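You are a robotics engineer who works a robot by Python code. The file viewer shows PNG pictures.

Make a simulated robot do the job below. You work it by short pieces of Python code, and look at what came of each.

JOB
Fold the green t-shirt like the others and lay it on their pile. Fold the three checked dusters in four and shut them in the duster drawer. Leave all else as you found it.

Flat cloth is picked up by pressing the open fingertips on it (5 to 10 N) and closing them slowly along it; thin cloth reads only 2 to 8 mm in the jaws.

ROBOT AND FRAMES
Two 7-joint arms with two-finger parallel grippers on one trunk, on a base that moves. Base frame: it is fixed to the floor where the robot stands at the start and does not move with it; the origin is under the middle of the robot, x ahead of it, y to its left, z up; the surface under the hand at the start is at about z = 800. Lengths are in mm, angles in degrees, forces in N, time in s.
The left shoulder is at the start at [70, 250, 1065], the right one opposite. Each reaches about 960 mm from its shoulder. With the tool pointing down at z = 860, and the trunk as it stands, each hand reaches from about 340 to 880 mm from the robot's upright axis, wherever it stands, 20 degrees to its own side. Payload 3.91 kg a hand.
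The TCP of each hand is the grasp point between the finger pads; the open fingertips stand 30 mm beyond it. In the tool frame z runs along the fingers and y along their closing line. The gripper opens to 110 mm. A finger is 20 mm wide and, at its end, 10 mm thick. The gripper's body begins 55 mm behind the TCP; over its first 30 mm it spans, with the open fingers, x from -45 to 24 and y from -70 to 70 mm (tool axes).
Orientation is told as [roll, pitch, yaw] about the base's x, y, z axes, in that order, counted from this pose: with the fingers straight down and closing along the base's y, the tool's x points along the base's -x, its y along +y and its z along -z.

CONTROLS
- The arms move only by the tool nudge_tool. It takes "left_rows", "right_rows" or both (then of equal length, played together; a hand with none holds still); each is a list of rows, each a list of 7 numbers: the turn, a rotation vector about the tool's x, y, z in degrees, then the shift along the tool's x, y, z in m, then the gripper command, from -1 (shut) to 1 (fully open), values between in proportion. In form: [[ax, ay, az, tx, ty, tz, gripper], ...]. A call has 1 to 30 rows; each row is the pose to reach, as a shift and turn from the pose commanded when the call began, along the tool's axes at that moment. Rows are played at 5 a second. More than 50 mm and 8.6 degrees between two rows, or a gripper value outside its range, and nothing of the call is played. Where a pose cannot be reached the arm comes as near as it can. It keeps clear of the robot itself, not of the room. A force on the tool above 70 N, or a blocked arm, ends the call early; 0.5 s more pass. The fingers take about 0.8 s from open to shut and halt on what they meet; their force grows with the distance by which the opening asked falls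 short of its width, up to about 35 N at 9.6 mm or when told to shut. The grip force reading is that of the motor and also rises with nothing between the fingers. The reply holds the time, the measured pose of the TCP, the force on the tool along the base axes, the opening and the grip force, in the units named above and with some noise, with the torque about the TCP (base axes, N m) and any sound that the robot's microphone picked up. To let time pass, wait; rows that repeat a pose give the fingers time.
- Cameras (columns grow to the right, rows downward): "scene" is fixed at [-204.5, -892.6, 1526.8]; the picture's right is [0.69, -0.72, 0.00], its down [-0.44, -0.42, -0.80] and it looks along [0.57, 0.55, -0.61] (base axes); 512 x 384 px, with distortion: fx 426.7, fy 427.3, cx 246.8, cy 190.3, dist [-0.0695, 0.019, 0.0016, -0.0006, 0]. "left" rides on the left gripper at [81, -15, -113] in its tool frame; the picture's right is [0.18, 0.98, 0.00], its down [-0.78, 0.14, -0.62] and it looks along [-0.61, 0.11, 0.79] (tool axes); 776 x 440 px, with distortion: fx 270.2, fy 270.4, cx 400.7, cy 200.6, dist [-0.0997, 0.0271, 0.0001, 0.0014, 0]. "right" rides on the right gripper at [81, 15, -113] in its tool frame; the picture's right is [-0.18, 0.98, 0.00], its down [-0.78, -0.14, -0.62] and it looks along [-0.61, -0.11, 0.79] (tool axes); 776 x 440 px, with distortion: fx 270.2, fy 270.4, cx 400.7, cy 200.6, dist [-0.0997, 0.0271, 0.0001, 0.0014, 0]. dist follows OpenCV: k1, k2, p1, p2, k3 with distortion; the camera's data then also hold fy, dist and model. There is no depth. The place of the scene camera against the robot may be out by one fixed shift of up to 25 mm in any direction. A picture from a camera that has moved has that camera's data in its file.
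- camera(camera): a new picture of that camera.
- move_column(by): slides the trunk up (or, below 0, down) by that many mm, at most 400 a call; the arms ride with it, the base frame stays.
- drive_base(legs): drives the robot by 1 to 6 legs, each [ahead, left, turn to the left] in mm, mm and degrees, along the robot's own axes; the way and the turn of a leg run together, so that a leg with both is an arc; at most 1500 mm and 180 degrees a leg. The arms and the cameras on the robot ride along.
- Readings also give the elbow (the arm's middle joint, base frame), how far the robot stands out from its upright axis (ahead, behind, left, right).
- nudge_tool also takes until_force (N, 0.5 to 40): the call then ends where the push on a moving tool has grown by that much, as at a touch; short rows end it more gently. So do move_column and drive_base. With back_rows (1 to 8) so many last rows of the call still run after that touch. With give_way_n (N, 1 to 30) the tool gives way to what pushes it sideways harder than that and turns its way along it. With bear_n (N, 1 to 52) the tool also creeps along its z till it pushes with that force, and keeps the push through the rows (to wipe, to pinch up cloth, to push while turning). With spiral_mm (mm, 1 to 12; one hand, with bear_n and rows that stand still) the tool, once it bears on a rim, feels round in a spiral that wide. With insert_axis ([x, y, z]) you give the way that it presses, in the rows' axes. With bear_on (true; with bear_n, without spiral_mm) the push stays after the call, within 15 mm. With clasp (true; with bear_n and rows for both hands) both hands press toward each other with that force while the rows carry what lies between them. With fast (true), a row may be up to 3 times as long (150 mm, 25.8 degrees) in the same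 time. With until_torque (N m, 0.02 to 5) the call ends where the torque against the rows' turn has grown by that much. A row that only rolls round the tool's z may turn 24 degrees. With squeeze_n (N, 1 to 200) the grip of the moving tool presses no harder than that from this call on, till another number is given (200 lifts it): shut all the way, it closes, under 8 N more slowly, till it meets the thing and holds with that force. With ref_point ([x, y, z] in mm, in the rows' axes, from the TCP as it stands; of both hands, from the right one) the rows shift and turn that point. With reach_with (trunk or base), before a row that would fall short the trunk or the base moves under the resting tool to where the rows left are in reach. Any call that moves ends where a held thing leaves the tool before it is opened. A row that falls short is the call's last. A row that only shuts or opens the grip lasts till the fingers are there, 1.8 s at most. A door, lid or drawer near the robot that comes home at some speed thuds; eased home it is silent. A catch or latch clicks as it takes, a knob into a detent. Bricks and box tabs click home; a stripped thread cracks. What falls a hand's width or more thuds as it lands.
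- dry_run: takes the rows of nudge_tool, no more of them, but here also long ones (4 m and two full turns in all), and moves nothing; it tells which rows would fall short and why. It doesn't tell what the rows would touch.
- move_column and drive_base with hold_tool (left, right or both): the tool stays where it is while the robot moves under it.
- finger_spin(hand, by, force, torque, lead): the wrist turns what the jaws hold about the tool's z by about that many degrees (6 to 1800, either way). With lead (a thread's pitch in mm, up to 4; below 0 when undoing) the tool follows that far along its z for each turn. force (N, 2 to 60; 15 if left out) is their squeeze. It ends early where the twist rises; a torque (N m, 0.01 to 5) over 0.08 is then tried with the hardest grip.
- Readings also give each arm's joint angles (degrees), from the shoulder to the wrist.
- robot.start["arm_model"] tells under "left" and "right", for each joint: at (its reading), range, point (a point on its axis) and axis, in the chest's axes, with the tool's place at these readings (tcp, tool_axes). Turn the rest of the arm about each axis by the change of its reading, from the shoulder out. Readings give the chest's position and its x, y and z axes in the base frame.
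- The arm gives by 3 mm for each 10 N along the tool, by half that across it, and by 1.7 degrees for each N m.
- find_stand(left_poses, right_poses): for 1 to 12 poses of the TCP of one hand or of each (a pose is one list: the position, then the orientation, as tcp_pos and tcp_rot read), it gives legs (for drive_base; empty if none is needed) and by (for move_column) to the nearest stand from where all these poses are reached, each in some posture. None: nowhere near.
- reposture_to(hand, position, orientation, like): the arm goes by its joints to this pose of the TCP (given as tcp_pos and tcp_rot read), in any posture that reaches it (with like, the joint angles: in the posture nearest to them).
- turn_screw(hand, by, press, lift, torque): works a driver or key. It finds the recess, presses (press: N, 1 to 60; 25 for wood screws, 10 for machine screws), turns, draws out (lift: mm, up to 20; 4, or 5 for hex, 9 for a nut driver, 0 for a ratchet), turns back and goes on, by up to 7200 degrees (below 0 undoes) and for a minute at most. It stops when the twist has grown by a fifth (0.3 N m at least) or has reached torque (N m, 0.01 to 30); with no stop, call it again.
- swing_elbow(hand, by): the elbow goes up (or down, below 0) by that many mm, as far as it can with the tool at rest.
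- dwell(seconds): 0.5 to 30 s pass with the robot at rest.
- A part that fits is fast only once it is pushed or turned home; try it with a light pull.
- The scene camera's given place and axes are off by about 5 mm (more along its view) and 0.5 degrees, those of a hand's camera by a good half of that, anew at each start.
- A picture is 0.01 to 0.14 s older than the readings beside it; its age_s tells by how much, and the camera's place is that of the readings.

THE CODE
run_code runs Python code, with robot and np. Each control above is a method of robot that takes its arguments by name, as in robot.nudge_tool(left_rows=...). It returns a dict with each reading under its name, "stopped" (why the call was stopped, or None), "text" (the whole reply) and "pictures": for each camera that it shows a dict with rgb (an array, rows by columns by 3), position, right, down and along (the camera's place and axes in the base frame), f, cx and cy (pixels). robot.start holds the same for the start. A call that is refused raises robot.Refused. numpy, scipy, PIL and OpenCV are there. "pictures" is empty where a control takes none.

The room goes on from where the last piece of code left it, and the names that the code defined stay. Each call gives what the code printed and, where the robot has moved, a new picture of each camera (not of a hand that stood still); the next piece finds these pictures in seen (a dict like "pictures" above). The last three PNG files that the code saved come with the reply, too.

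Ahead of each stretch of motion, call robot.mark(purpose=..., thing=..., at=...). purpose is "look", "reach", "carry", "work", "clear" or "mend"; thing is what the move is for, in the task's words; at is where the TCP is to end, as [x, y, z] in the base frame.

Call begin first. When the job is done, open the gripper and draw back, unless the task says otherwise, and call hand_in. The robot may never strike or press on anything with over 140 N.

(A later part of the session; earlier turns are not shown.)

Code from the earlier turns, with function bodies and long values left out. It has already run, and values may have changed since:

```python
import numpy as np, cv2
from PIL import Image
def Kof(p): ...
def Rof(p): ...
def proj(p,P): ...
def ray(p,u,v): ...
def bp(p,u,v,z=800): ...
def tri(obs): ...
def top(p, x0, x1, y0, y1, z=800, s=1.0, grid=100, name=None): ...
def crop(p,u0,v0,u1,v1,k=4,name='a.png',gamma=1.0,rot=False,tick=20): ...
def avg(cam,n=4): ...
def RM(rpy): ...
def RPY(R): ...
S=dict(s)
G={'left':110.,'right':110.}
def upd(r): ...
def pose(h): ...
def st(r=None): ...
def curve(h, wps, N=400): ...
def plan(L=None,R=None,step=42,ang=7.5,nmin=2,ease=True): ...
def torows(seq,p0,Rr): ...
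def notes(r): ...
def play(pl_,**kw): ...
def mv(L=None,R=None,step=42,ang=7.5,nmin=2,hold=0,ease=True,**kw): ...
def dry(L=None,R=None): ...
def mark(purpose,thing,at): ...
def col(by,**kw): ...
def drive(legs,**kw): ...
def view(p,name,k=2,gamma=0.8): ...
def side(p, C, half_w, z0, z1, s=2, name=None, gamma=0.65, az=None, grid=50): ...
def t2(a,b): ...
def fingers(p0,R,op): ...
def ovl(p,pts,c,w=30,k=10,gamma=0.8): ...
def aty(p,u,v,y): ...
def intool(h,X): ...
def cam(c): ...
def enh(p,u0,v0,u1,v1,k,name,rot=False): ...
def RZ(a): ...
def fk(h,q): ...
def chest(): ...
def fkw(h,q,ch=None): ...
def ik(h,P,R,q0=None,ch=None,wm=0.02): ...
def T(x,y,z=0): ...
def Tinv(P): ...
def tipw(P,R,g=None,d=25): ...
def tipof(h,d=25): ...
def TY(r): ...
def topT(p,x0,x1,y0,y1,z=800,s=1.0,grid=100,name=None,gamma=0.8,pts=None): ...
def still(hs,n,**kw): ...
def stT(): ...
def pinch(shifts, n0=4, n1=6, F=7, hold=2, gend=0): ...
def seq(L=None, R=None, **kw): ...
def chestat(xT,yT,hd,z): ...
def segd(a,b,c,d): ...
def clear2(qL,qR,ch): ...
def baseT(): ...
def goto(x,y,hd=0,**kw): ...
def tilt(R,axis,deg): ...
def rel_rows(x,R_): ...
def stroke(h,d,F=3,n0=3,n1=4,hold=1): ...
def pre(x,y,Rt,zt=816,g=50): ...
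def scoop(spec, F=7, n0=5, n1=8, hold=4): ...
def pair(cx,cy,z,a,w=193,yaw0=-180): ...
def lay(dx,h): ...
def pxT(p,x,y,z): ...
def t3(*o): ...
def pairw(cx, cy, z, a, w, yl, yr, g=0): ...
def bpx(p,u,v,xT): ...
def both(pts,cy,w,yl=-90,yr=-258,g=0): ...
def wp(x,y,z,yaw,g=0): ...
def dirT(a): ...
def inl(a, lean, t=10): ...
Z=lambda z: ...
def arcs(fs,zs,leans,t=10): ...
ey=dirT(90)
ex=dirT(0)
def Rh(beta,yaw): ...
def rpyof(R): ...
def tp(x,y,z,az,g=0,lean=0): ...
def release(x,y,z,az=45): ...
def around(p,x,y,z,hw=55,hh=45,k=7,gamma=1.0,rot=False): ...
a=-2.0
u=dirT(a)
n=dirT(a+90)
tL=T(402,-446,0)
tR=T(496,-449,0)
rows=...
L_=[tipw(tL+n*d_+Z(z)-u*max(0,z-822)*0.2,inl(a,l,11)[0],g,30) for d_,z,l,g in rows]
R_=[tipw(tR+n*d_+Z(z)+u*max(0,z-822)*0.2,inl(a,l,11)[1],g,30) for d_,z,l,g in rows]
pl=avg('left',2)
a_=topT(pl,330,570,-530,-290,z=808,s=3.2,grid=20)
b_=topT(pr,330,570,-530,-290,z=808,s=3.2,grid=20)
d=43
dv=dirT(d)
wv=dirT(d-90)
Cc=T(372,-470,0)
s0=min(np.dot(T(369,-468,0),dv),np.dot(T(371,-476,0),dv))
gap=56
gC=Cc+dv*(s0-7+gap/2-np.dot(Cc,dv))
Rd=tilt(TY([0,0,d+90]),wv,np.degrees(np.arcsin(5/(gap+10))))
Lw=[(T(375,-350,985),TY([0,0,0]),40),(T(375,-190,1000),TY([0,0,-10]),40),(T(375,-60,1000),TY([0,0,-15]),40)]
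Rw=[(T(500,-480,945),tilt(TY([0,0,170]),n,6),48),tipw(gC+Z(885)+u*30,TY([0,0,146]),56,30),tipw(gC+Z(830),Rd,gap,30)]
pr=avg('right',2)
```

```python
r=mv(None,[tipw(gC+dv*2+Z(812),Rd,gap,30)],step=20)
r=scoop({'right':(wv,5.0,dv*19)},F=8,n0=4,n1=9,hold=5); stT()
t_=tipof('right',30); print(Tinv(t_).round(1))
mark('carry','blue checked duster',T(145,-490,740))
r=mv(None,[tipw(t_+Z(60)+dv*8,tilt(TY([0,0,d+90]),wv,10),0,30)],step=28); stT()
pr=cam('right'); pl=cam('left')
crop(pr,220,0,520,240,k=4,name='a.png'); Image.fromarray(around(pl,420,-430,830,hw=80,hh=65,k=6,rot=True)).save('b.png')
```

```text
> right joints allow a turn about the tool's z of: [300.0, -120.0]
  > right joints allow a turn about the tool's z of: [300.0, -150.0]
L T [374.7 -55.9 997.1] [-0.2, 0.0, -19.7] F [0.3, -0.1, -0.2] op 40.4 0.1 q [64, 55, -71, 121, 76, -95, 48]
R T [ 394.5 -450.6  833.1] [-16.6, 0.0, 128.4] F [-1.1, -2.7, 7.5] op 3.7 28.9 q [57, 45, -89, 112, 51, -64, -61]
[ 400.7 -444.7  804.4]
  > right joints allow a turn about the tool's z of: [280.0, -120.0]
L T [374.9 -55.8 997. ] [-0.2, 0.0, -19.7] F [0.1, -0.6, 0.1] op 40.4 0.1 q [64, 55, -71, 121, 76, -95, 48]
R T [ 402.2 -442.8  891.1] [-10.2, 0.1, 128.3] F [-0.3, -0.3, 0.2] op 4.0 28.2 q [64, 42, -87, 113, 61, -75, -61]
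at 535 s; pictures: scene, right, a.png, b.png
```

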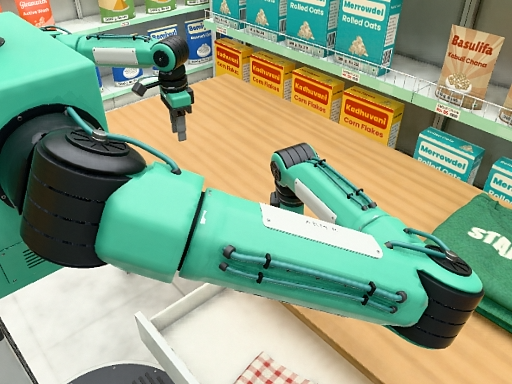

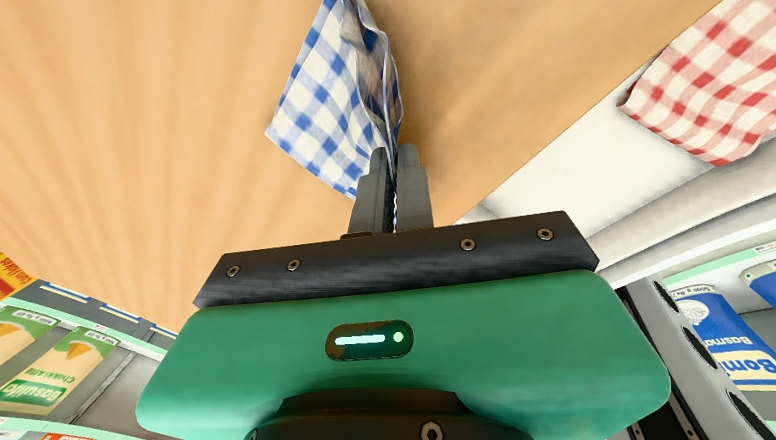

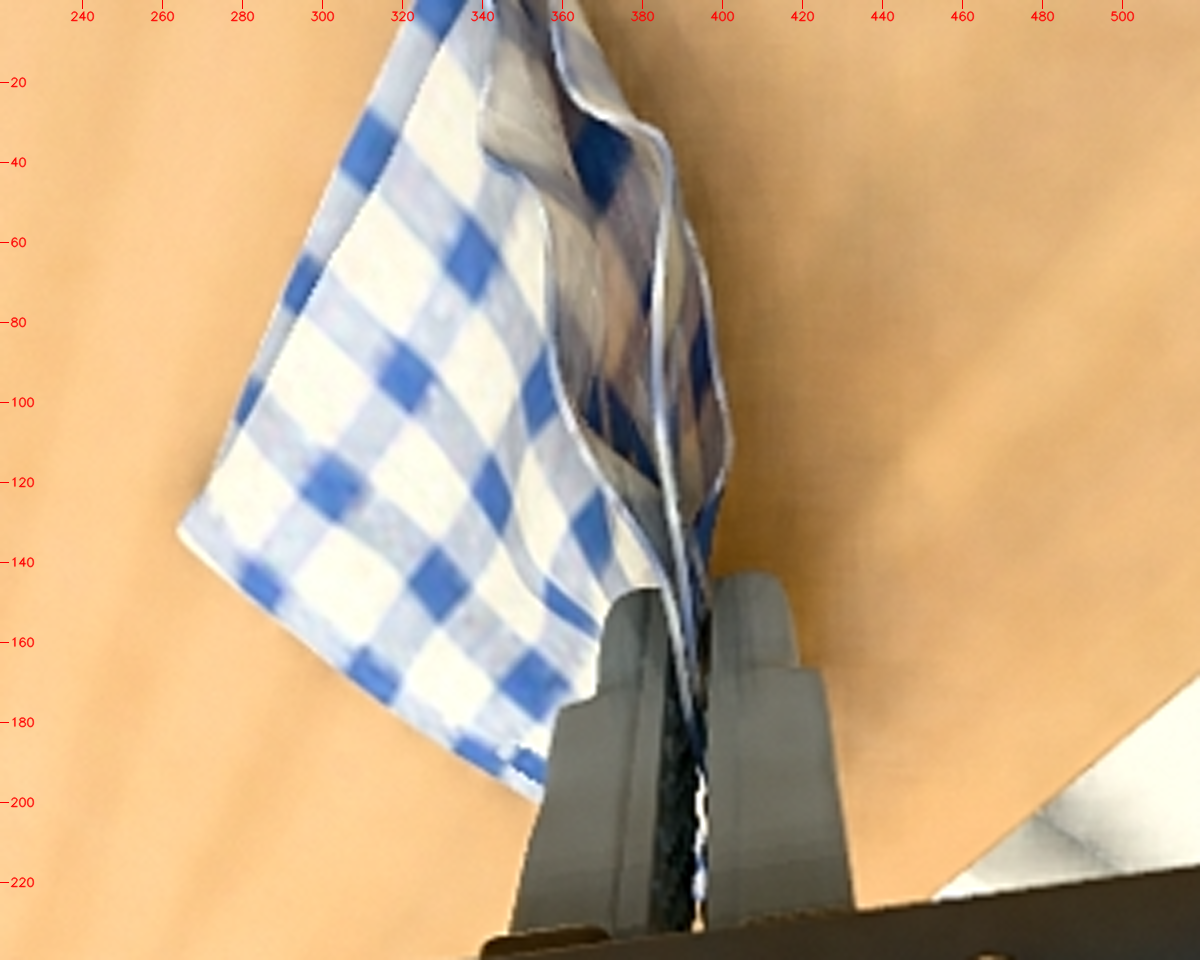

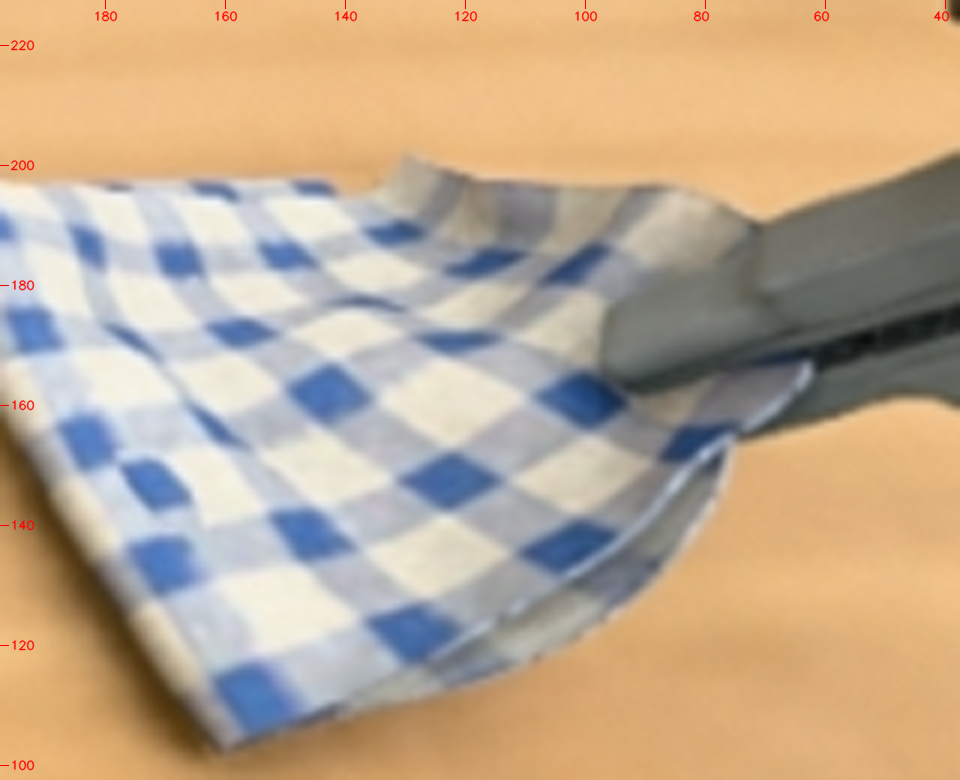

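```python
W=[tp(408,-437,945,42,0,4),tp(355,-420,1000,36),tp(280,-402,985,31),tp(256,-396,915,31),tp(250,-403,838,35),tp(211,-442,782,43),tp(174,-478,740,46),tp(147,-503,712,45)]
dry(None,W+[tp(118,-530,710,45),tp(120,-530,790,45),tp(215,-520,850,45)])
r=mv(None,W[:4],step=34); stT()
pr=cam('right'); crop(pr,220,0,560,240,k=3,name='a.png')
if not r['stopped'] and np.linalg.norm(pose('right')[0]-W[3][0])<8:
    r=mv(None,W[4:],step=26); stT()
    pr=avg('right',2)
    topT(pr,60,340,-600,-320,z=697,s=3,grid=50,name='b.png',gamma=1.4)
```

```text
every row is in reach
  > right joints allow a turn about the tool's z of: [210.0, -150.0]
L T [375.  -55.7 996.9] [-0.2, 0.0, -19.7] F [0.0, 0.3, 0.1] op 40.4 0.1 q [64, 55, -71, 121, 76, -95, 48]
R T [ 256.9 -395.2  945.4] [0.3, -0.1, 116.4] F [0.2, -0.4, -0.5] op 4.0 28.7 q [66, 35, -90, 131, 67, -93, -25]
  > right joints allow a turn about the tool's z of: [300.0, -160.0]
L T [375.  -55.9 996.9] [-0.2, 0.0, -19.7] F [-0.3, -0.3, -0.1] op 40.4 0.0 q [64, 55, -71, 121, 76, -95, 48]
R T [ 146.4 -502.5  739.8] [-0.2, -0.1, 130.1] F [-0.2, 0.0, -0.3] op 4.0 29.0 q [47, 50, -111, 127, 32, -70, -41]
at 540 s; pictures: scene, right, a.png, b.png
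```

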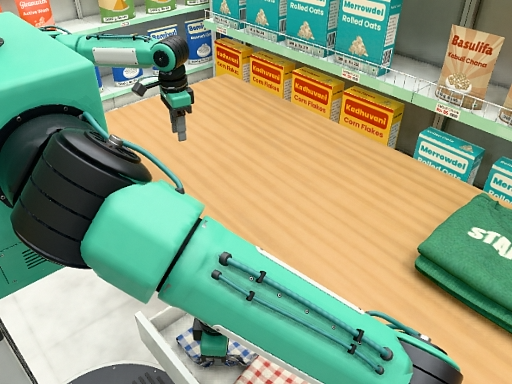

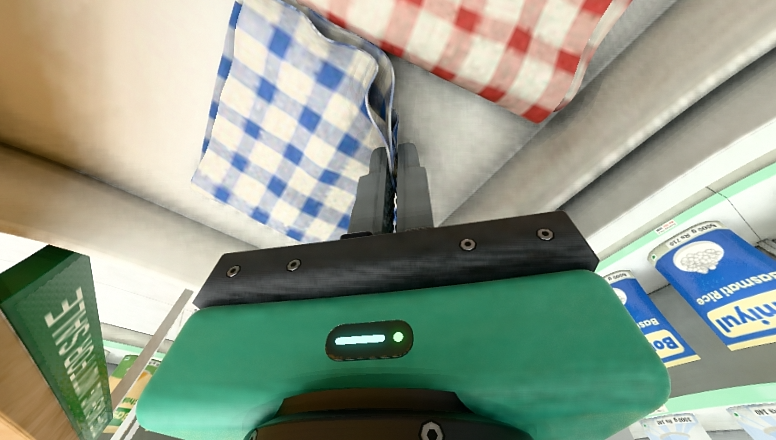

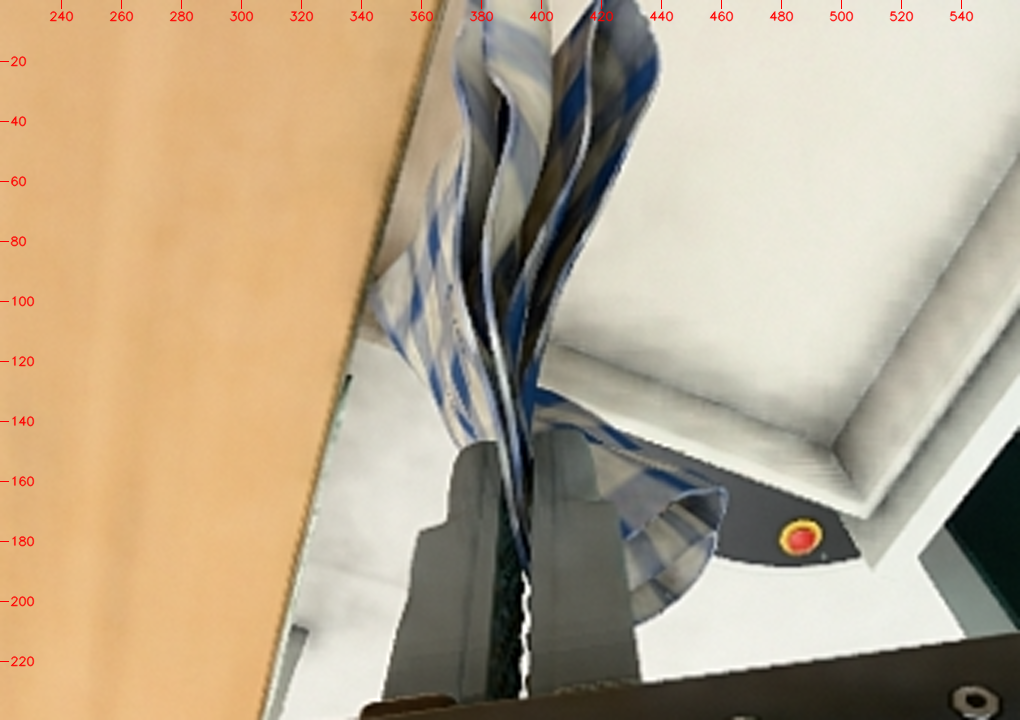

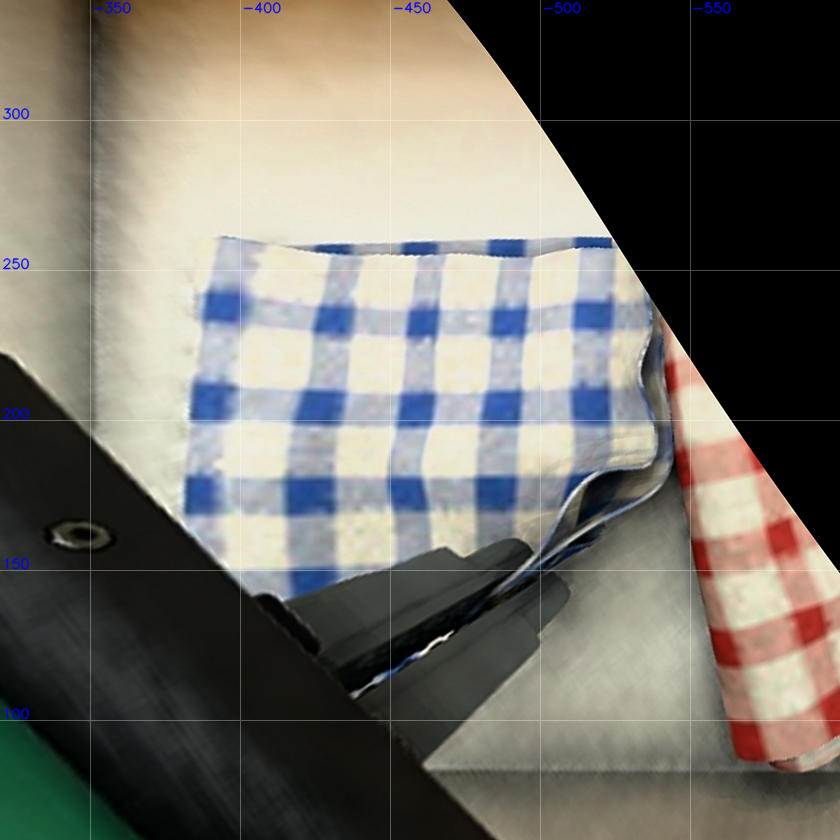

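```python
mark('clear','blue checked duster',T(170,-560,850))
P=T(147,-503,710); dv=dirT(47); R=RM(TY([0,0,135]))
rows=[(P-dv*5,14),(P-dv*12-Z(1),25),(P-dv*21-Z(2),25),(P-dv*31-Z(3),25),(P-dv*39-Z(3),25),(P-dv*40+Z(10),25),(P-dv*38+Z(45),27),(P-dv*28+Z(85)+ex*10,30),(P-dv*22+Z(112)+ex*32-ey*10,32)]
r=seq(None,[tipw(p,R,g,30) for p,g in rows]); stT()
pr=avg('right',2); crop(pr,240,0,620,240,k=4,name='a.png',gamma=1.4)
topT(pr,60,340,-620,-320,z=699,s=3,grid=50,name='b.png',gamma=1.4)
```

```text
> right joints allow a turn about the tool's z of: [270.0, -150.0]
L T [374.9 -56.  996.9] [-0.2, 0.0, -19.7] F [-0.2, -0.3, 0.0] op 40.4 0.2 q [64, 55, -72, 121, 76, -95, 48]
R T [ 162.9 -529.1  852.5] [-0.1, 0.0, 130.1] F [0.0, 0.5, -1.0] op 32.4 0.1 q [58, 59, -107, 141, 43, -78, -45]
at 543 s; pictures: scene, right, a.png, b.png
```

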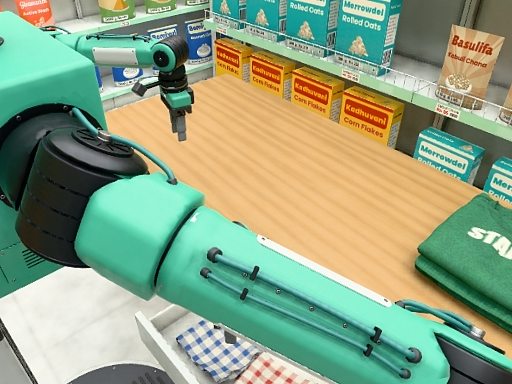

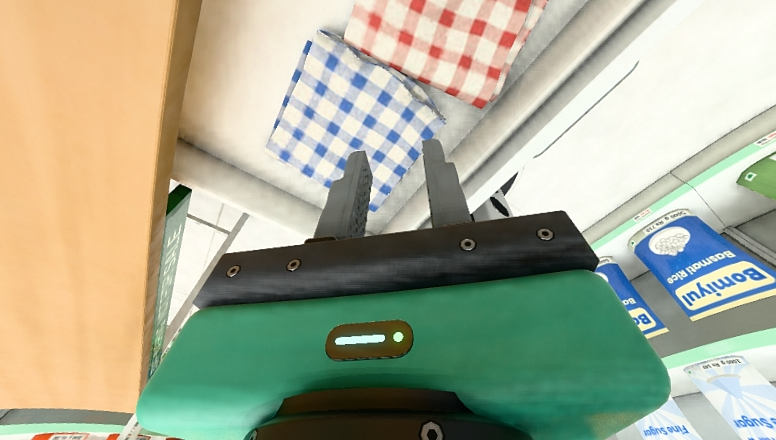

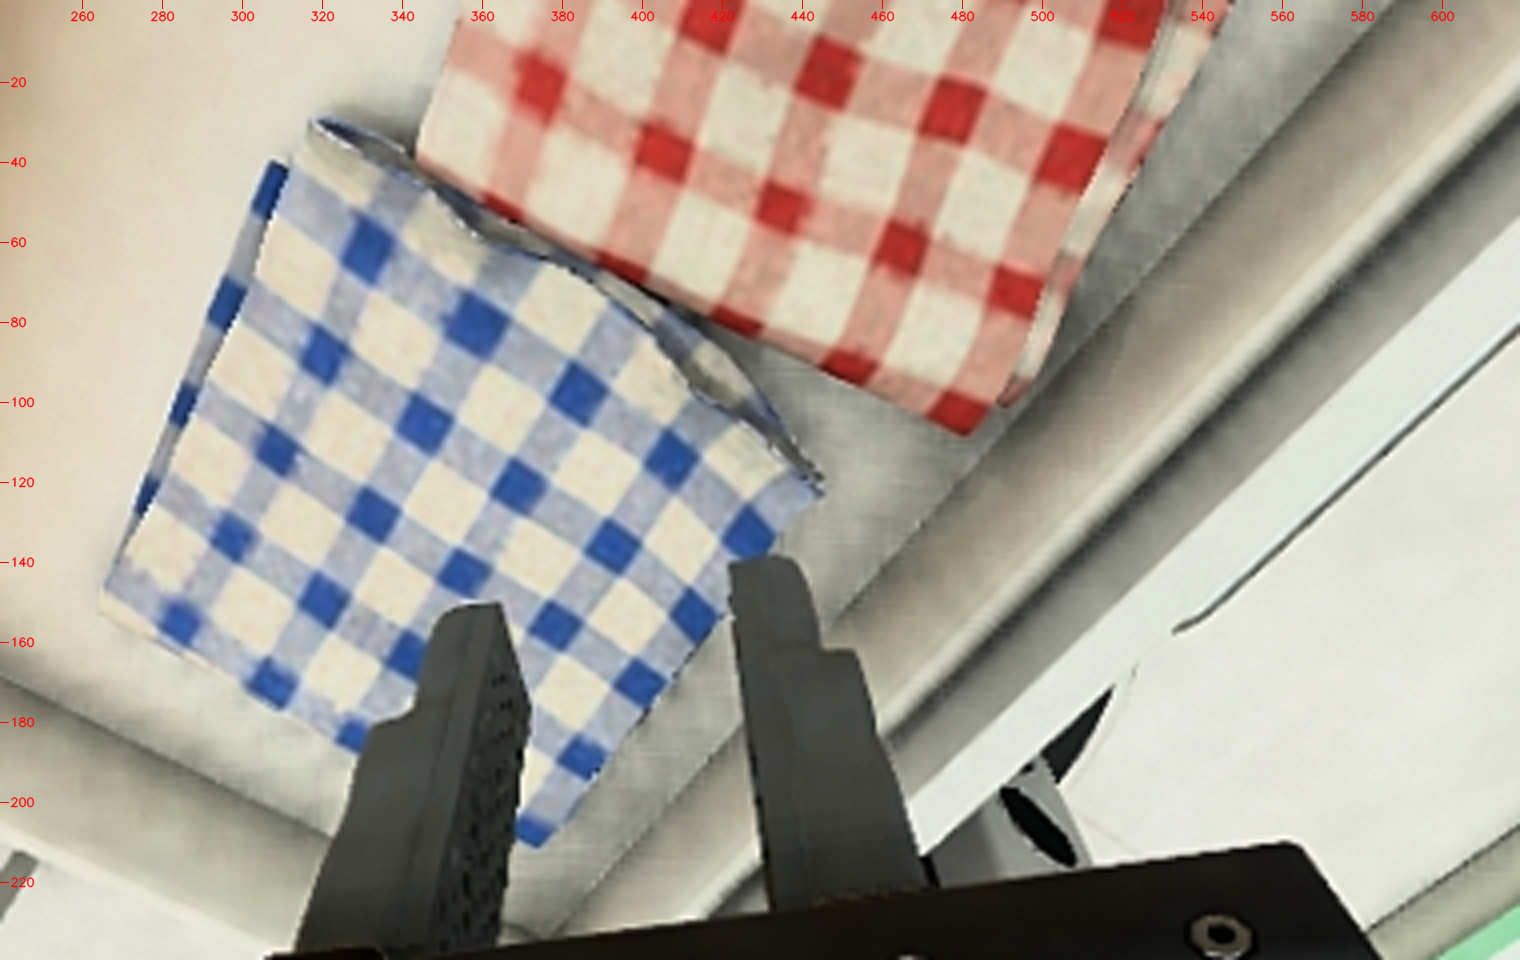

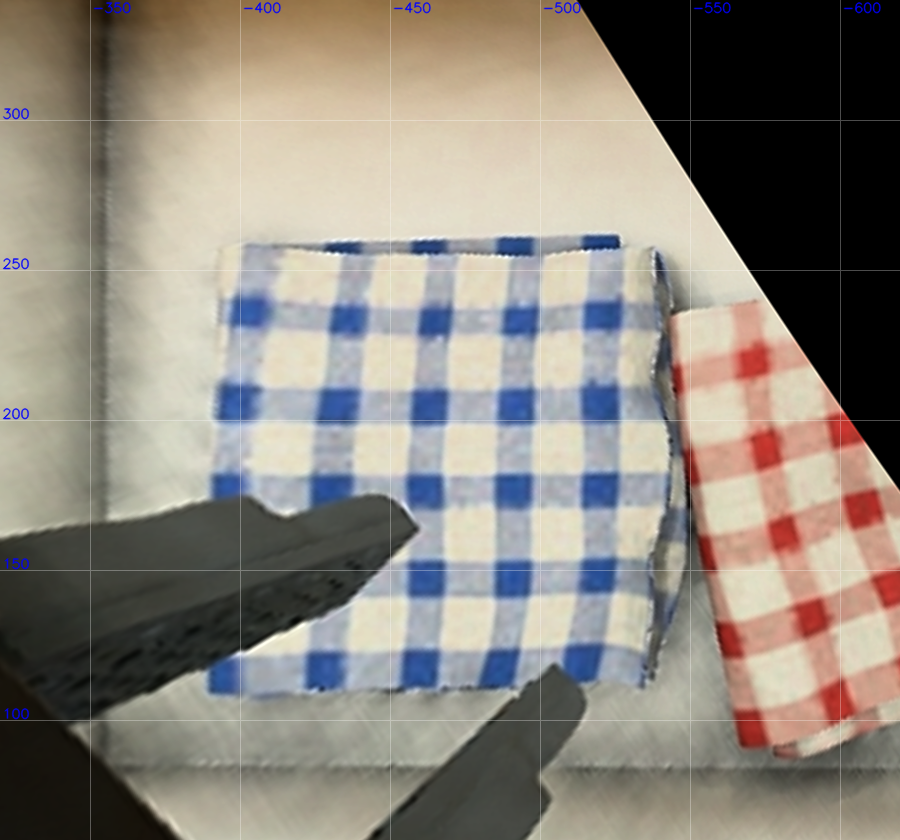

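```python
mark('reach','duster drawer',T(4,-627,733))
r=goto(-290,-340)
Rg=Rh(30,-270); bar=T(20,-627,726); tipH=bar+Rg[:,2]*13
W=[(T(-55,-600,830),Rh(62,-250),32),tipw(tipH-Rg[:,2]*62+Z(3),Rg,30,30)]
dry(None,W+[tipw(tipH,Rg,29,30),tipw(tipH+ex*273,Rg,0,30)])
ps=avg('scene',3); crop(ps,120,260,400,384,k=5,name='c.png')
r=mv(None,W,step=32); stT()
p1=avg('right',2); crop(p1,280,0,520,230,k=4,name='a.png')
```

```text
base T [-289.7 -334.    -0.1]
right hand would fall short: row 2, 3, 4 (row 2: joint 4 at its end (1 is at the shoulder); short by 20.0 mm and 12.0 degrees; another posture of the arm reaches the last pose; with reach_with the robot looks for a place from which the rows are in reach)
  > right hand out of reach, approached as far as the arm can: row 2 (row 2: joint 4 at its end (1 is at the shoulder); short by 5.0 mm and 2.0 degrees)
  > right joints allow a turn about the tool's z of: [300.0, -160.0]
  off right 97.5
L T [193.1 -90.6 997.5] [-0.2, 0.0, -19.6] F [1.0, 0.6, 0.2] op 40.4 0.0 q [64, 55, -72, 121, 76, -95, 48]
R T [ -30.9 -573.3  848. ] [-5.7, 3.2, 124.2] F [-0.2, 0.1, 0.4] op 32.4 0.1 q [53, 62, -108, 144, 30, -76, -37]
at 546 s; pictures: scene, right, left, c.png, a.png
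```

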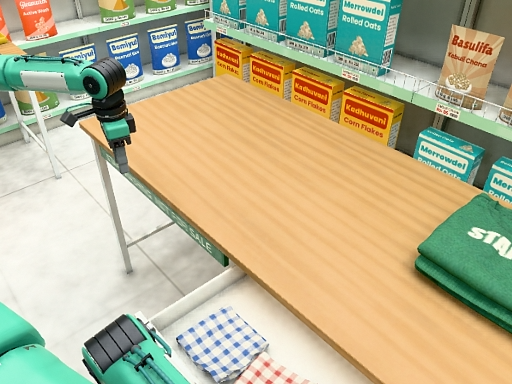

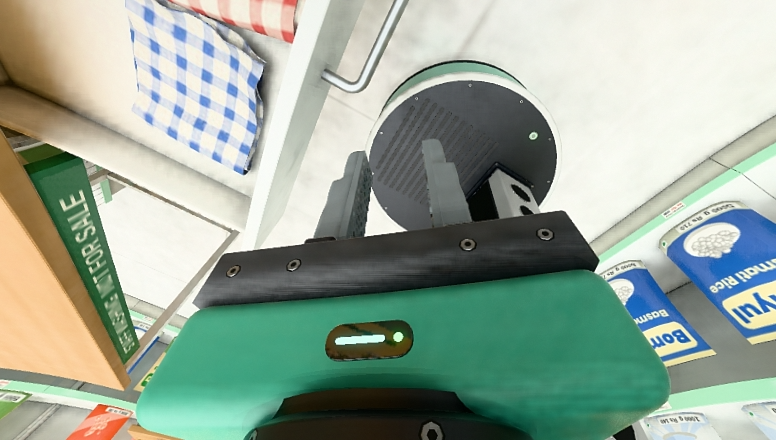

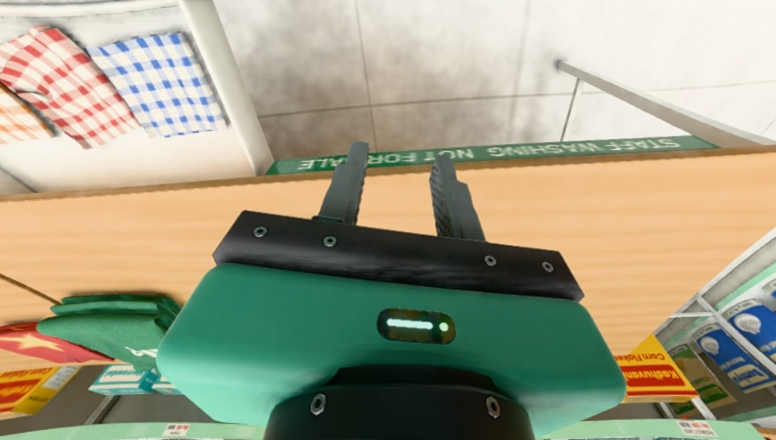

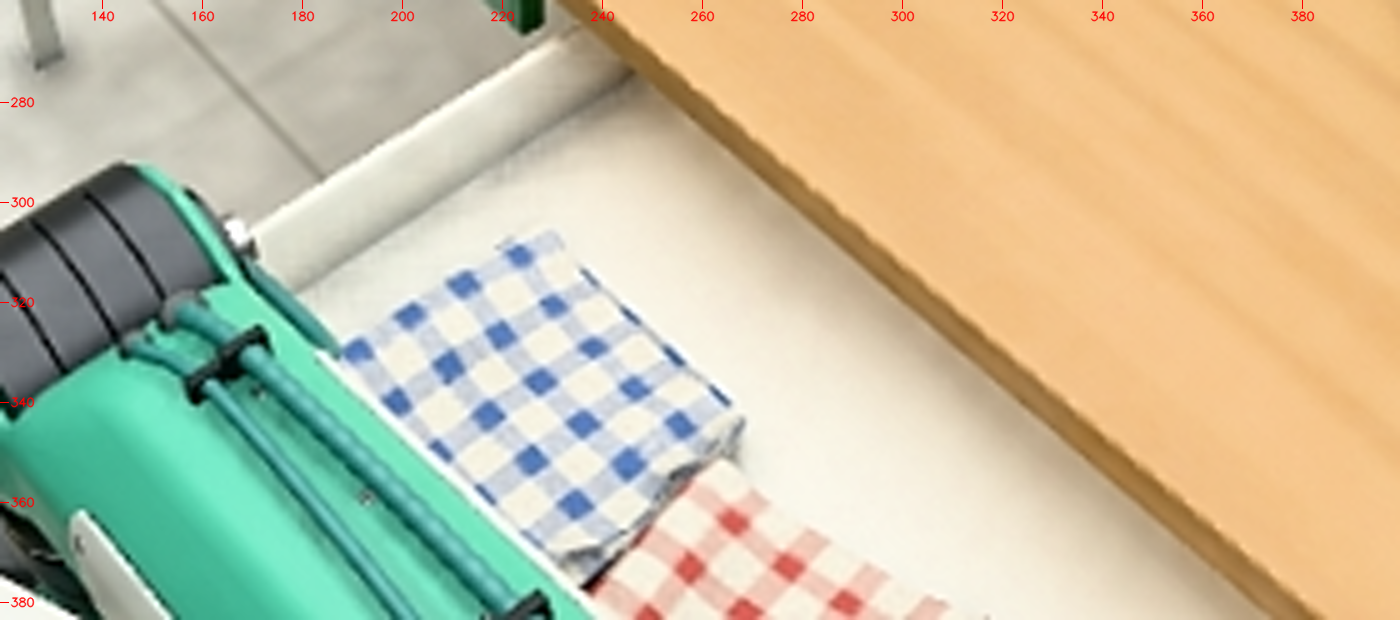

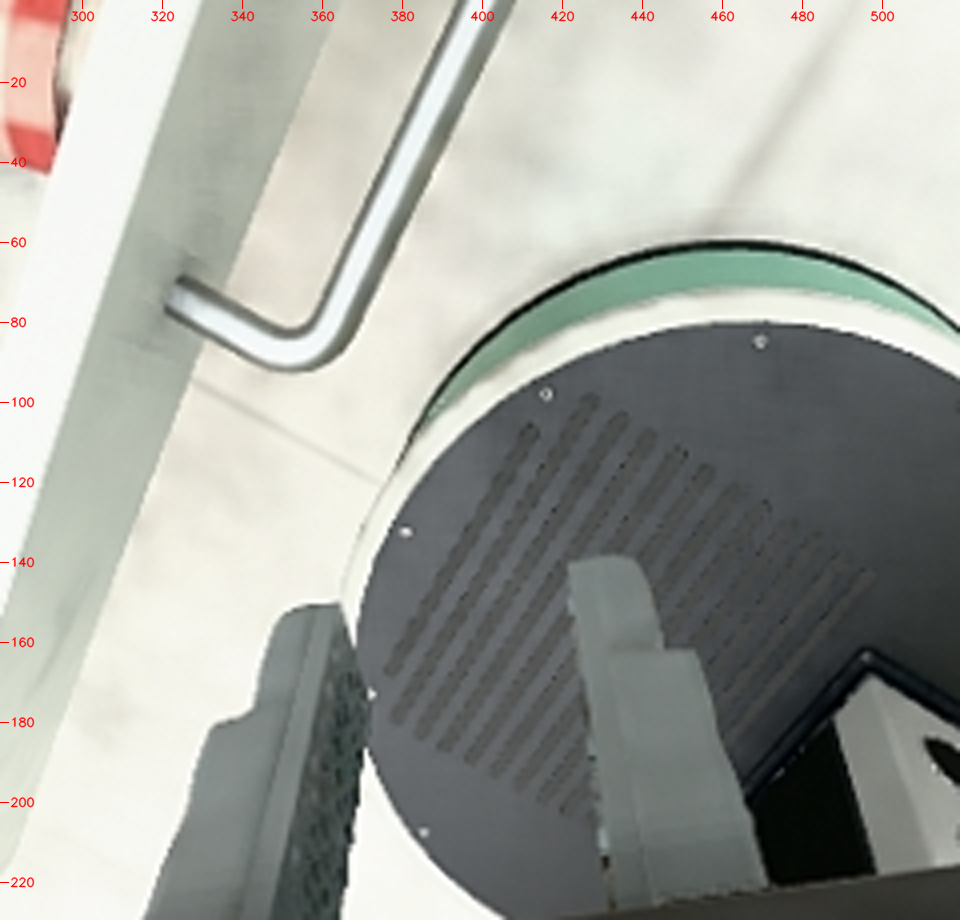

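```python
print(stT())
print(Rg, bar, tipH)
```

```text
L T [193.1 -90.6 997.5] [-0.2, 0.0, -19.6] F [1.0, 0.6, 0.2] op 40.4 0.0 q [64, 55, -72, 121, 76, -95, 48]
R T [ -30.9 -573.3  848. ] [-5.7, 3.2, 124.2] F [-0.2, 0.1, 0.4] op 32.4 0.1 q [53, 62, -108, 144, 30, -76, -37]
None
[[-0.08 -0.5   0.86]
 [-1.    0.04 -0.07]
 [-0.   -0.87 -0.5 ]] [ -32.54 -626.47  726.  ] [ -21.32 -627.42  719.5 ]
at 546 s; pictures: none, as the robot has not moved
```

```python
from PIL import Image
p=cam('right'); Image.fromarray(p['rgb']).save('r.png')
p=cam('scene'); Image.fromarray(p['rgb']).resize((1024,768)).save('s.png')
p0,R0=pose('right')
print(R0.round(2), Tinv(tipof('right',30)))
from scipy.spatial.transform import Rotation as Rot
print(np.degrees(Rot.from_matrix(R0.T@Rg).as_rotvec()))
```

```text
[[ 0.56 -0.82  0.11]
 [-0.83 -0.56  0.01]
 [ 0.06 -0.1  -0.99]] [ -29.96 -570.27  818.17]
[51.03 19.23 35.65]
at 546 s; pictures: r.png, s.png
```

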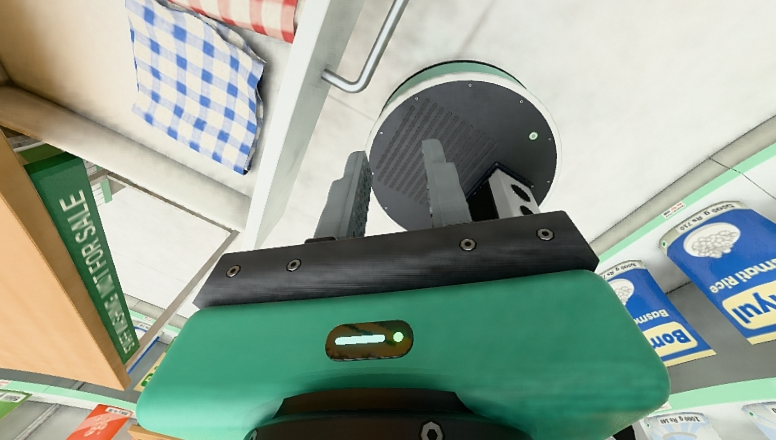

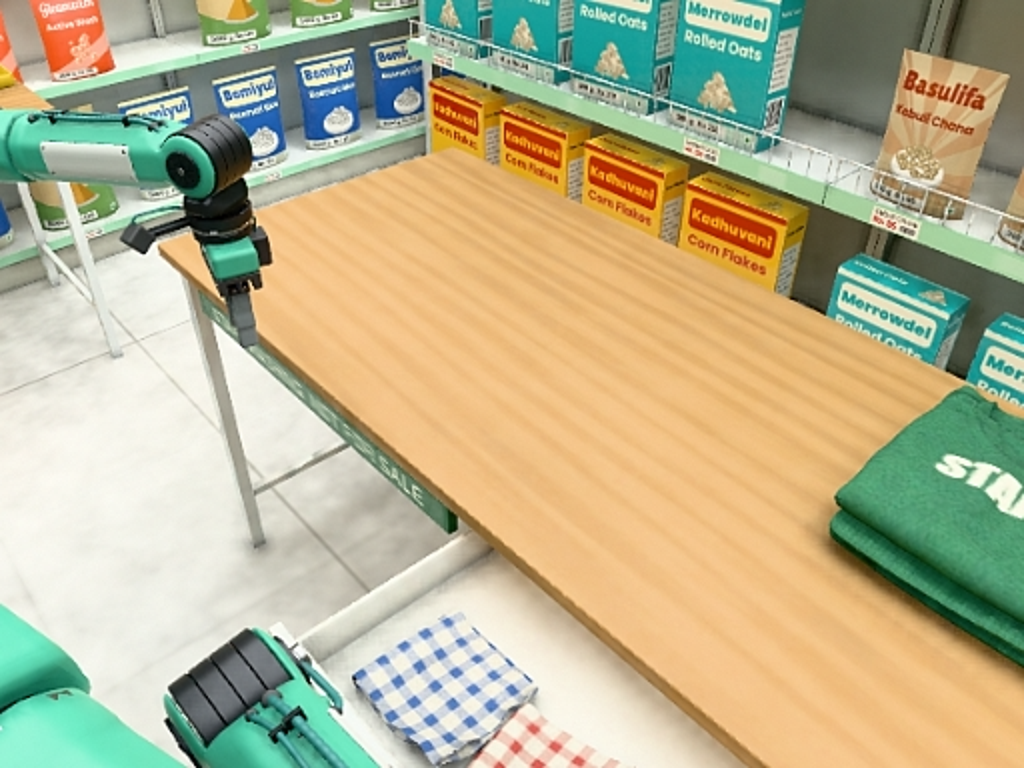

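```python
from scipy.spatial.transform import Slerp
sl=Slerp([0,1],Rot.from_matrix(np.array([R0,Rg])))
Rs=lambda a: sl(a).as_matrix()
pre=tipw(tipH-Rg[:,2]*50+Z(2),Rg,30,30)
print(Tinv(pre[0]))
way=[(T(-30,-600,805),Rs(0.2),31),(T(-32,-622,772),Rs(0.6),30),pre]
pl=plan(None,way)['right']
q=None
for P,R,g in pl:
    q,e1,e2,el=ik('right',P,R,q0=q)
    print(Tinv(P).round(),'tip',Tinv(P+R[:,2]*30).round(),q,e1,e2)
dry(None,way+[tipw(tipH,Rg,29,30)])
```

```text
[ -38.02 -627.    761.5 ]
[ -31. -573.  848.] tip [ -30. -570.  818.] [  71.   62. -126.  142.   37.  -62. -156.] 0.0 0.0
[ -31. -574.  848.] tip [ -29. -570.  818.] [  66.   64. -120.  142.   37.  -63. -151.] 0.0 0.0
[ -31. -574.  847.] tip [ -29. -570.  817.] [  61.   66. -116.  142.   36.  -63. -146.] 0.0 0.0
[ -31. -574.  846.] tip [ -29. -570.  817.] [  57.   67. -112.  142.   34.  -63. -140.] 0.0 0.0
[ -31. -575.  845.] tip [ -28. -570.  815.] [  53.   68. -108.  142.   33.  -63. -134.] 0.0 0.0
[ -31. -576.  843.] tip [ -28. -571.  814.] [  49.   69. -105.  142.   31.  -63. -128.] 0.0 0.0
[ -31. -577.  842.] tip [ -27. -572.  812.] [  46.   69. -101.  142.   30.  -63. -121.] 0.0 0.0
[ -31. -578.  840.] tip [ -26. -573.  810.] [  42.   70.  -99.  142.   28.  -63. -114.] 0.0 0.0
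[ -31. -580.  837.] tip [ -26. -575.  808.] [  39.   70.  -96.  142.   26.  -63. -107.] 0.0 0.0
[ -31. -581.  835.] tip [ -25. -576.  806.] [  36.   71.  -94.  142.   24.  -63. -100.] 0.0 0.0
[ -31. -583.  832.] tip [ -25. -578.  803.] [ 33.  71. -92. 142.  22. -63. -92.] 0.0 0.0
[ -30. -585.  829.] tip [ -24. -580.  800.] [ 31.  71. -90. 142.  20. -63. -85.] 0.0 0.0
[ -30. -587.  826.] tip [ -23. -582.  797.] [ 28.  71. -88. 141.  18. -63. -78.] 0.0 0.0
[ -30. -589.  823.] tip [ -23. -585.  794.] [ 26.  70. -86. 141.  16. -64. -70.] 0.0 0.0
[ -30. -591.  819.] tip [ -22. -588.  790.] [ 24.  70. -85. 141.  15. -64. -63.] 0.0 0.0
[ -30. -594.  815.] tip [ -22. -590.  786.] [ 22.  70. -84. 140.  13. -65. -56.] 0.0 0.0
[ -30. -596.  811.] tip [ -22. -593.  782.] [ 20.  69. -82. 140.  12. -66. -48.] 0.0 0.0
[ -30. -599.  807.] tip [ -21. -597.  778.] [ 18.  69. -81. 139.  11. -67. -41.] 0.0 0.0
[ -30. -603.  801.] tip [ -19. -600.  773.] [ 15.  69. -80. 139.   4. -65. -34.] 0.0 0.0
[ -30. -610.  791.] tip [ -17. -607.  764.] [ 10.  70. -80. 137.  -8. -61. -25.] 0.0 0.0
[ -31. -618.  779.] tip [ -15. -615.  754.] [  5.  70. -79. 134. -20. -59. -14.] 0.0 0.0
[ -32. -622.  772.] tip [ -13. -620.  749.] [  1.  69. -78. 132. -32. -58.  -4.] 0.0 0.0
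[ -33. -624.  767.] tip [ -12. -622.  746.] [ -3.  68. -78. 129. -42. -60.   5.] 0.0 0.0
[ -35. -626.  764.] tip [ -12. -624.  745.] [ -6.  66. -77. 126. -52. -63.  13.] 0.0 0.0
[ -37. -627.  762.] tip [ -12. -626.  746.] [ -8.  64. -76. 124. -60. -67.  21.] 0.0 0.0
[ -38. -627.  762.] tip [ -12. -627.  746.] [-10.  62. -76. 122. -63. -69.  24.] 0.0 0.0
every row is in reach
at 546 s; pictures: scene
```

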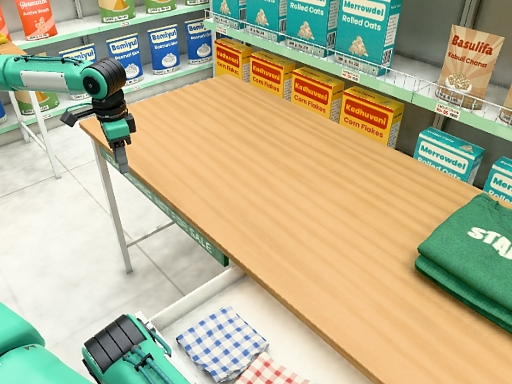

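```python
import types
Rnow=R0.copy()
R0=np.diag([-1.,1.,-1.])
print(np.allclose(pose('right')[1],Rnow), np.allclose(Rh(30,-270),Rg))
sl=Slerp([0,1],Rot.from_matrix(np.array([Rnow,Rg])))
way=[(T(-30,-600,805),Rs(0.2),31),(T(-32,-622,772),Rs(0.6),30),pre]
pl=plan(None,way)['right']
q=None
for P,R,g in pl:
    q,e1,e2,el=ik('right',P,R,q0=q)
    print(Tinv(P).round(),'tip',Tinv(P+R[:,2]*30).round(),q,e1,e2)
dry(None,way+[tipw(tipH,Rg,29,30)])
print(G)
```

```text
True True
[ -31. -582.  834.] tip [ -26. -581.  804.] [  47.   65. -105.  142.   25.  -73.  -37.] 0.0 0.0
[ -30. -597.  810.] tip [ -22. -595.  781.] [  39.   68. -102.  140.   13.  -67.  -32.] 0.0 0.0
[ -30. -606.  796.] tip [ -19. -604.  768.] [  31.   70. -100.  138.    1.  -63.  -25.] 0.0 0.0
[ -30. -613.  785.] tip [ -17. -611.  759.] [ 25.  70. -97. 136. -11. -61. -17.] 0.0 0.0
[ -31. -619.  777.] tip [ -15. -616.  752.] [ 19.  70. -95. 134. -22. -60.  -8.] 0.0 0.0
[ -32. -622.  772.] tip [ -13. -620.  748.] [ 14.  70. -93. 131. -33. -61.   1.] 0.0 0.0
[ -33. -624.  767.] tip [ -12. -622.  746.] [  9.  68. -92. 129. -43. -64.   9.] 0.0 0.0
[ -35. -626.  764.] tip [ -12. -624.  745.] [  6.  66. -90. 126. -51. -67.  17.] 0.0 0.0
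[ -37. -627.  762.] tip [ -12. -626.  746.] [  2.  64. -89. 124. -58. -71.  23.] 0.0 0.0
[ -38. -627.  762.] tip [ -12. -627.  746.] [  0.  63. -87. 122. -62. -73.  26.] 0.0 0.0
every row is in reach
{'left': 40.0, 'right': 30.0}
at 546 s; pictures: scene
```

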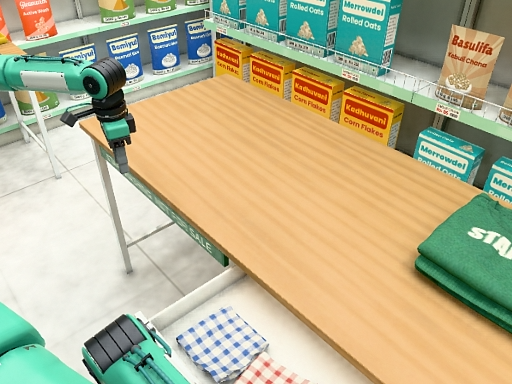

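```python
mark('reach','duster drawer handle',tipw(tipH,Rg,29,30)[0])
r=mv(None,way)
stT()
```

```text
> right joints allow a turn about the tool's z of: [150.0, -210.0]
L T [193.  -90.7 997.5] [-0.2, 0.0, -19.6] F [0.3, 0.3, -0.3] op 40.4 0.2 q [64, 55, -72, 121, 76, -94, 48]
R T [ -37.3 -625.8  762.4] [-60.1, -0.2, 85.1] F [-0.2, 0.1, 0.4] op 30.2 0.1 q [16, 62, -106, 122, -59, -80, 30]
at 548 s; pictures: scene, right
```

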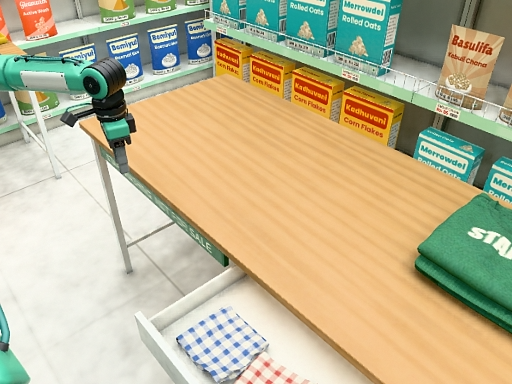

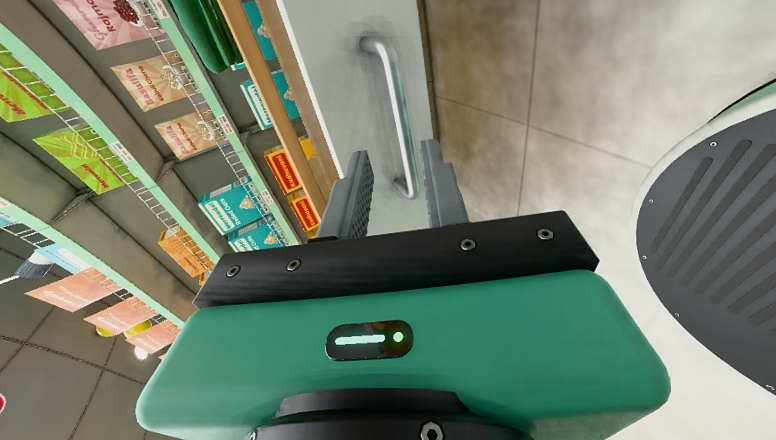

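```python
import cv2
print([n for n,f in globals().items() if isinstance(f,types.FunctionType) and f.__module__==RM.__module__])
pc=cam('right')
def prj_(pc,P):
    d=np.array(P)-np.array(pc['position']); X=np.array([d@pc['right'],d@pc['down'],d@pc['along']])
    K=np.array([[270.2,0,400.7],[0,270.4,200.6],[0,0,1]]); D=np.array([-0.0997,0.0271,0.0001,0.0014,0])
    return cv2.projectPoints(X[None],np.zeros(3),np.zeros(3),K,D)[0][0,0]
im=cv2.resize(np.ascontiguousarray(pc['rgb'][0:260,280:520]),None,fx=4,fy=4,interpolation=cv2.INTER_CUBIC)
for y in np.linspace(-685,-567,7):
    u,v=prj_(pc,T(20,y,726)); cv2.circle(im,(int((u-280+.5)*4),int((v+.5)*4)),4,(255,0,0),-1)
for y in (-685,-567):
    u,v=prj_(pc,T(50,y,726)); cv2.circle(im,(int((u-280+.5)*4),int((v+.5)*4)),4,(0,0,255),-1)
Image.fromarray(im).save('h.png')
```

```text
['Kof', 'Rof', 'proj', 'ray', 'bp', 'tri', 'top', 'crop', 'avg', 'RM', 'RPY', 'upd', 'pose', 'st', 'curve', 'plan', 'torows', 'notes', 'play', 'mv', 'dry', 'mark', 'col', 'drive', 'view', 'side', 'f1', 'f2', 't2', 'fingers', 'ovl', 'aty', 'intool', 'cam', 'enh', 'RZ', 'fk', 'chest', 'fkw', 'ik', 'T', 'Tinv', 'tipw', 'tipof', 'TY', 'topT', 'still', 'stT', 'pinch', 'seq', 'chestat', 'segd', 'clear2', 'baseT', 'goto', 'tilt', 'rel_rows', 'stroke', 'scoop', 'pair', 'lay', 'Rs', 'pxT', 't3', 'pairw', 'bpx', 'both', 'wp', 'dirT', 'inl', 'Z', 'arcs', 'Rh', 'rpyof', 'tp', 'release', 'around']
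at 548 s; pictures: h.png
```

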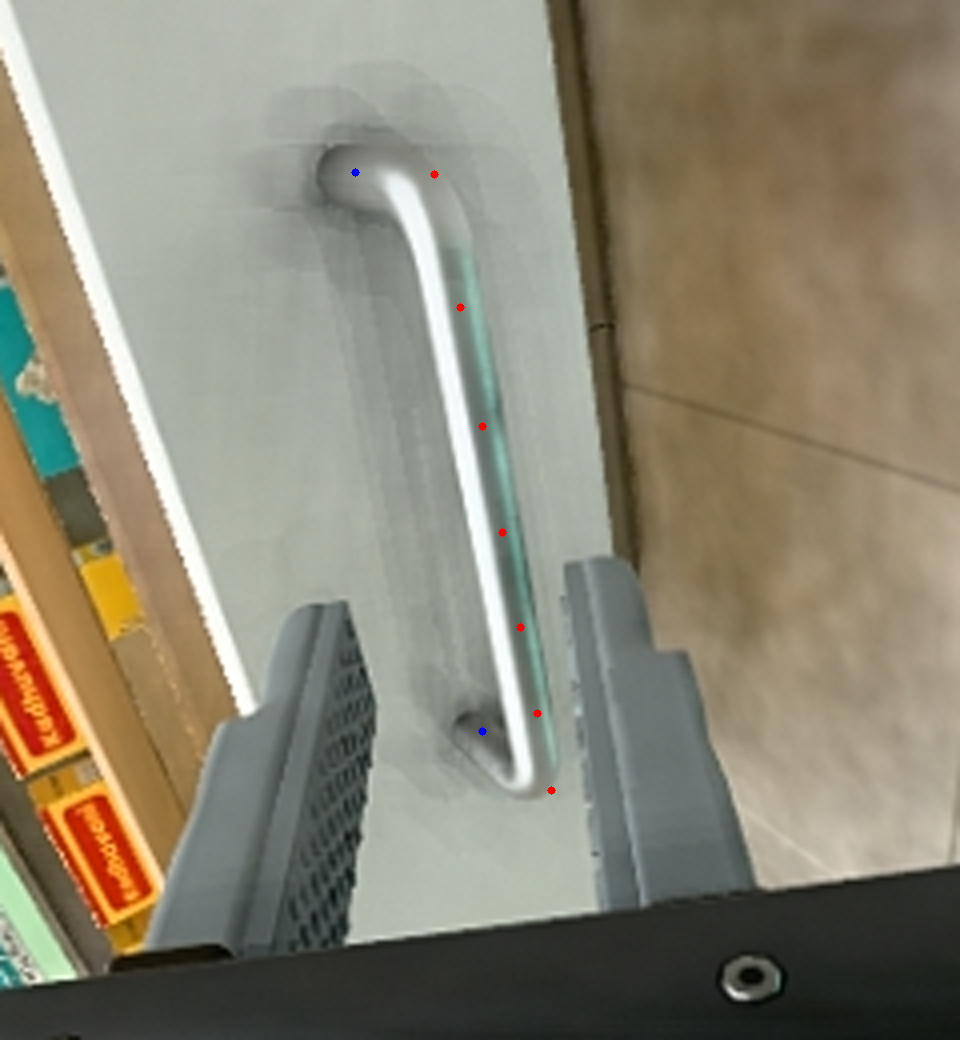

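```python
gp=tipw(tipH,Rg,29,30)
r=mv(None,[gp],step=25)
stT()
if not r['stopped'] and np.linalg.norm(S['right_ft_force'])<6:
    r=seq(None,[(gp[0],Rg,0)],squeeze_n=200)
    stT()
    dry(None,[(gp[0]+ex*273,Rg,0)])
```

```text
> right joints allow a turn about the tool's z of: [150.0, -220.0]
L T [193.  -90.7 997.5] [-0.2, 0.0, -19.6] F [-1.0, 0.2, -0.5] op 40.4 0.1 q [64, 55, -72, 121, 76, -94, 48]
R T [   6.5 -628.3  733.6] [-60.1, -0.2, 85.1] F [0.7, 0.2, -0.9] op 30.2 0.0 q [20, 59, -105, 117, -55, -76, 32]
  > right joints allow a turn about the tool's z of: [150.0, -220.0]
L T [193.  -90.9 997.7] [-0.2, 0.0, -19.6] F [0.2, -0.1, 0.0] op 40.4 0.0 q [64, 55, -72, 121, 76, -94, 48]
R T [   4.3 -625.9  734.8] [-59.9, 0.3, 85.4] F [-0.9, 0.3, -0.4] op 9.7 35.4 q [20, 59, -105, 117, -55, -76, 31]
every row is in reach
at 551 s; pictures: scene, right
```

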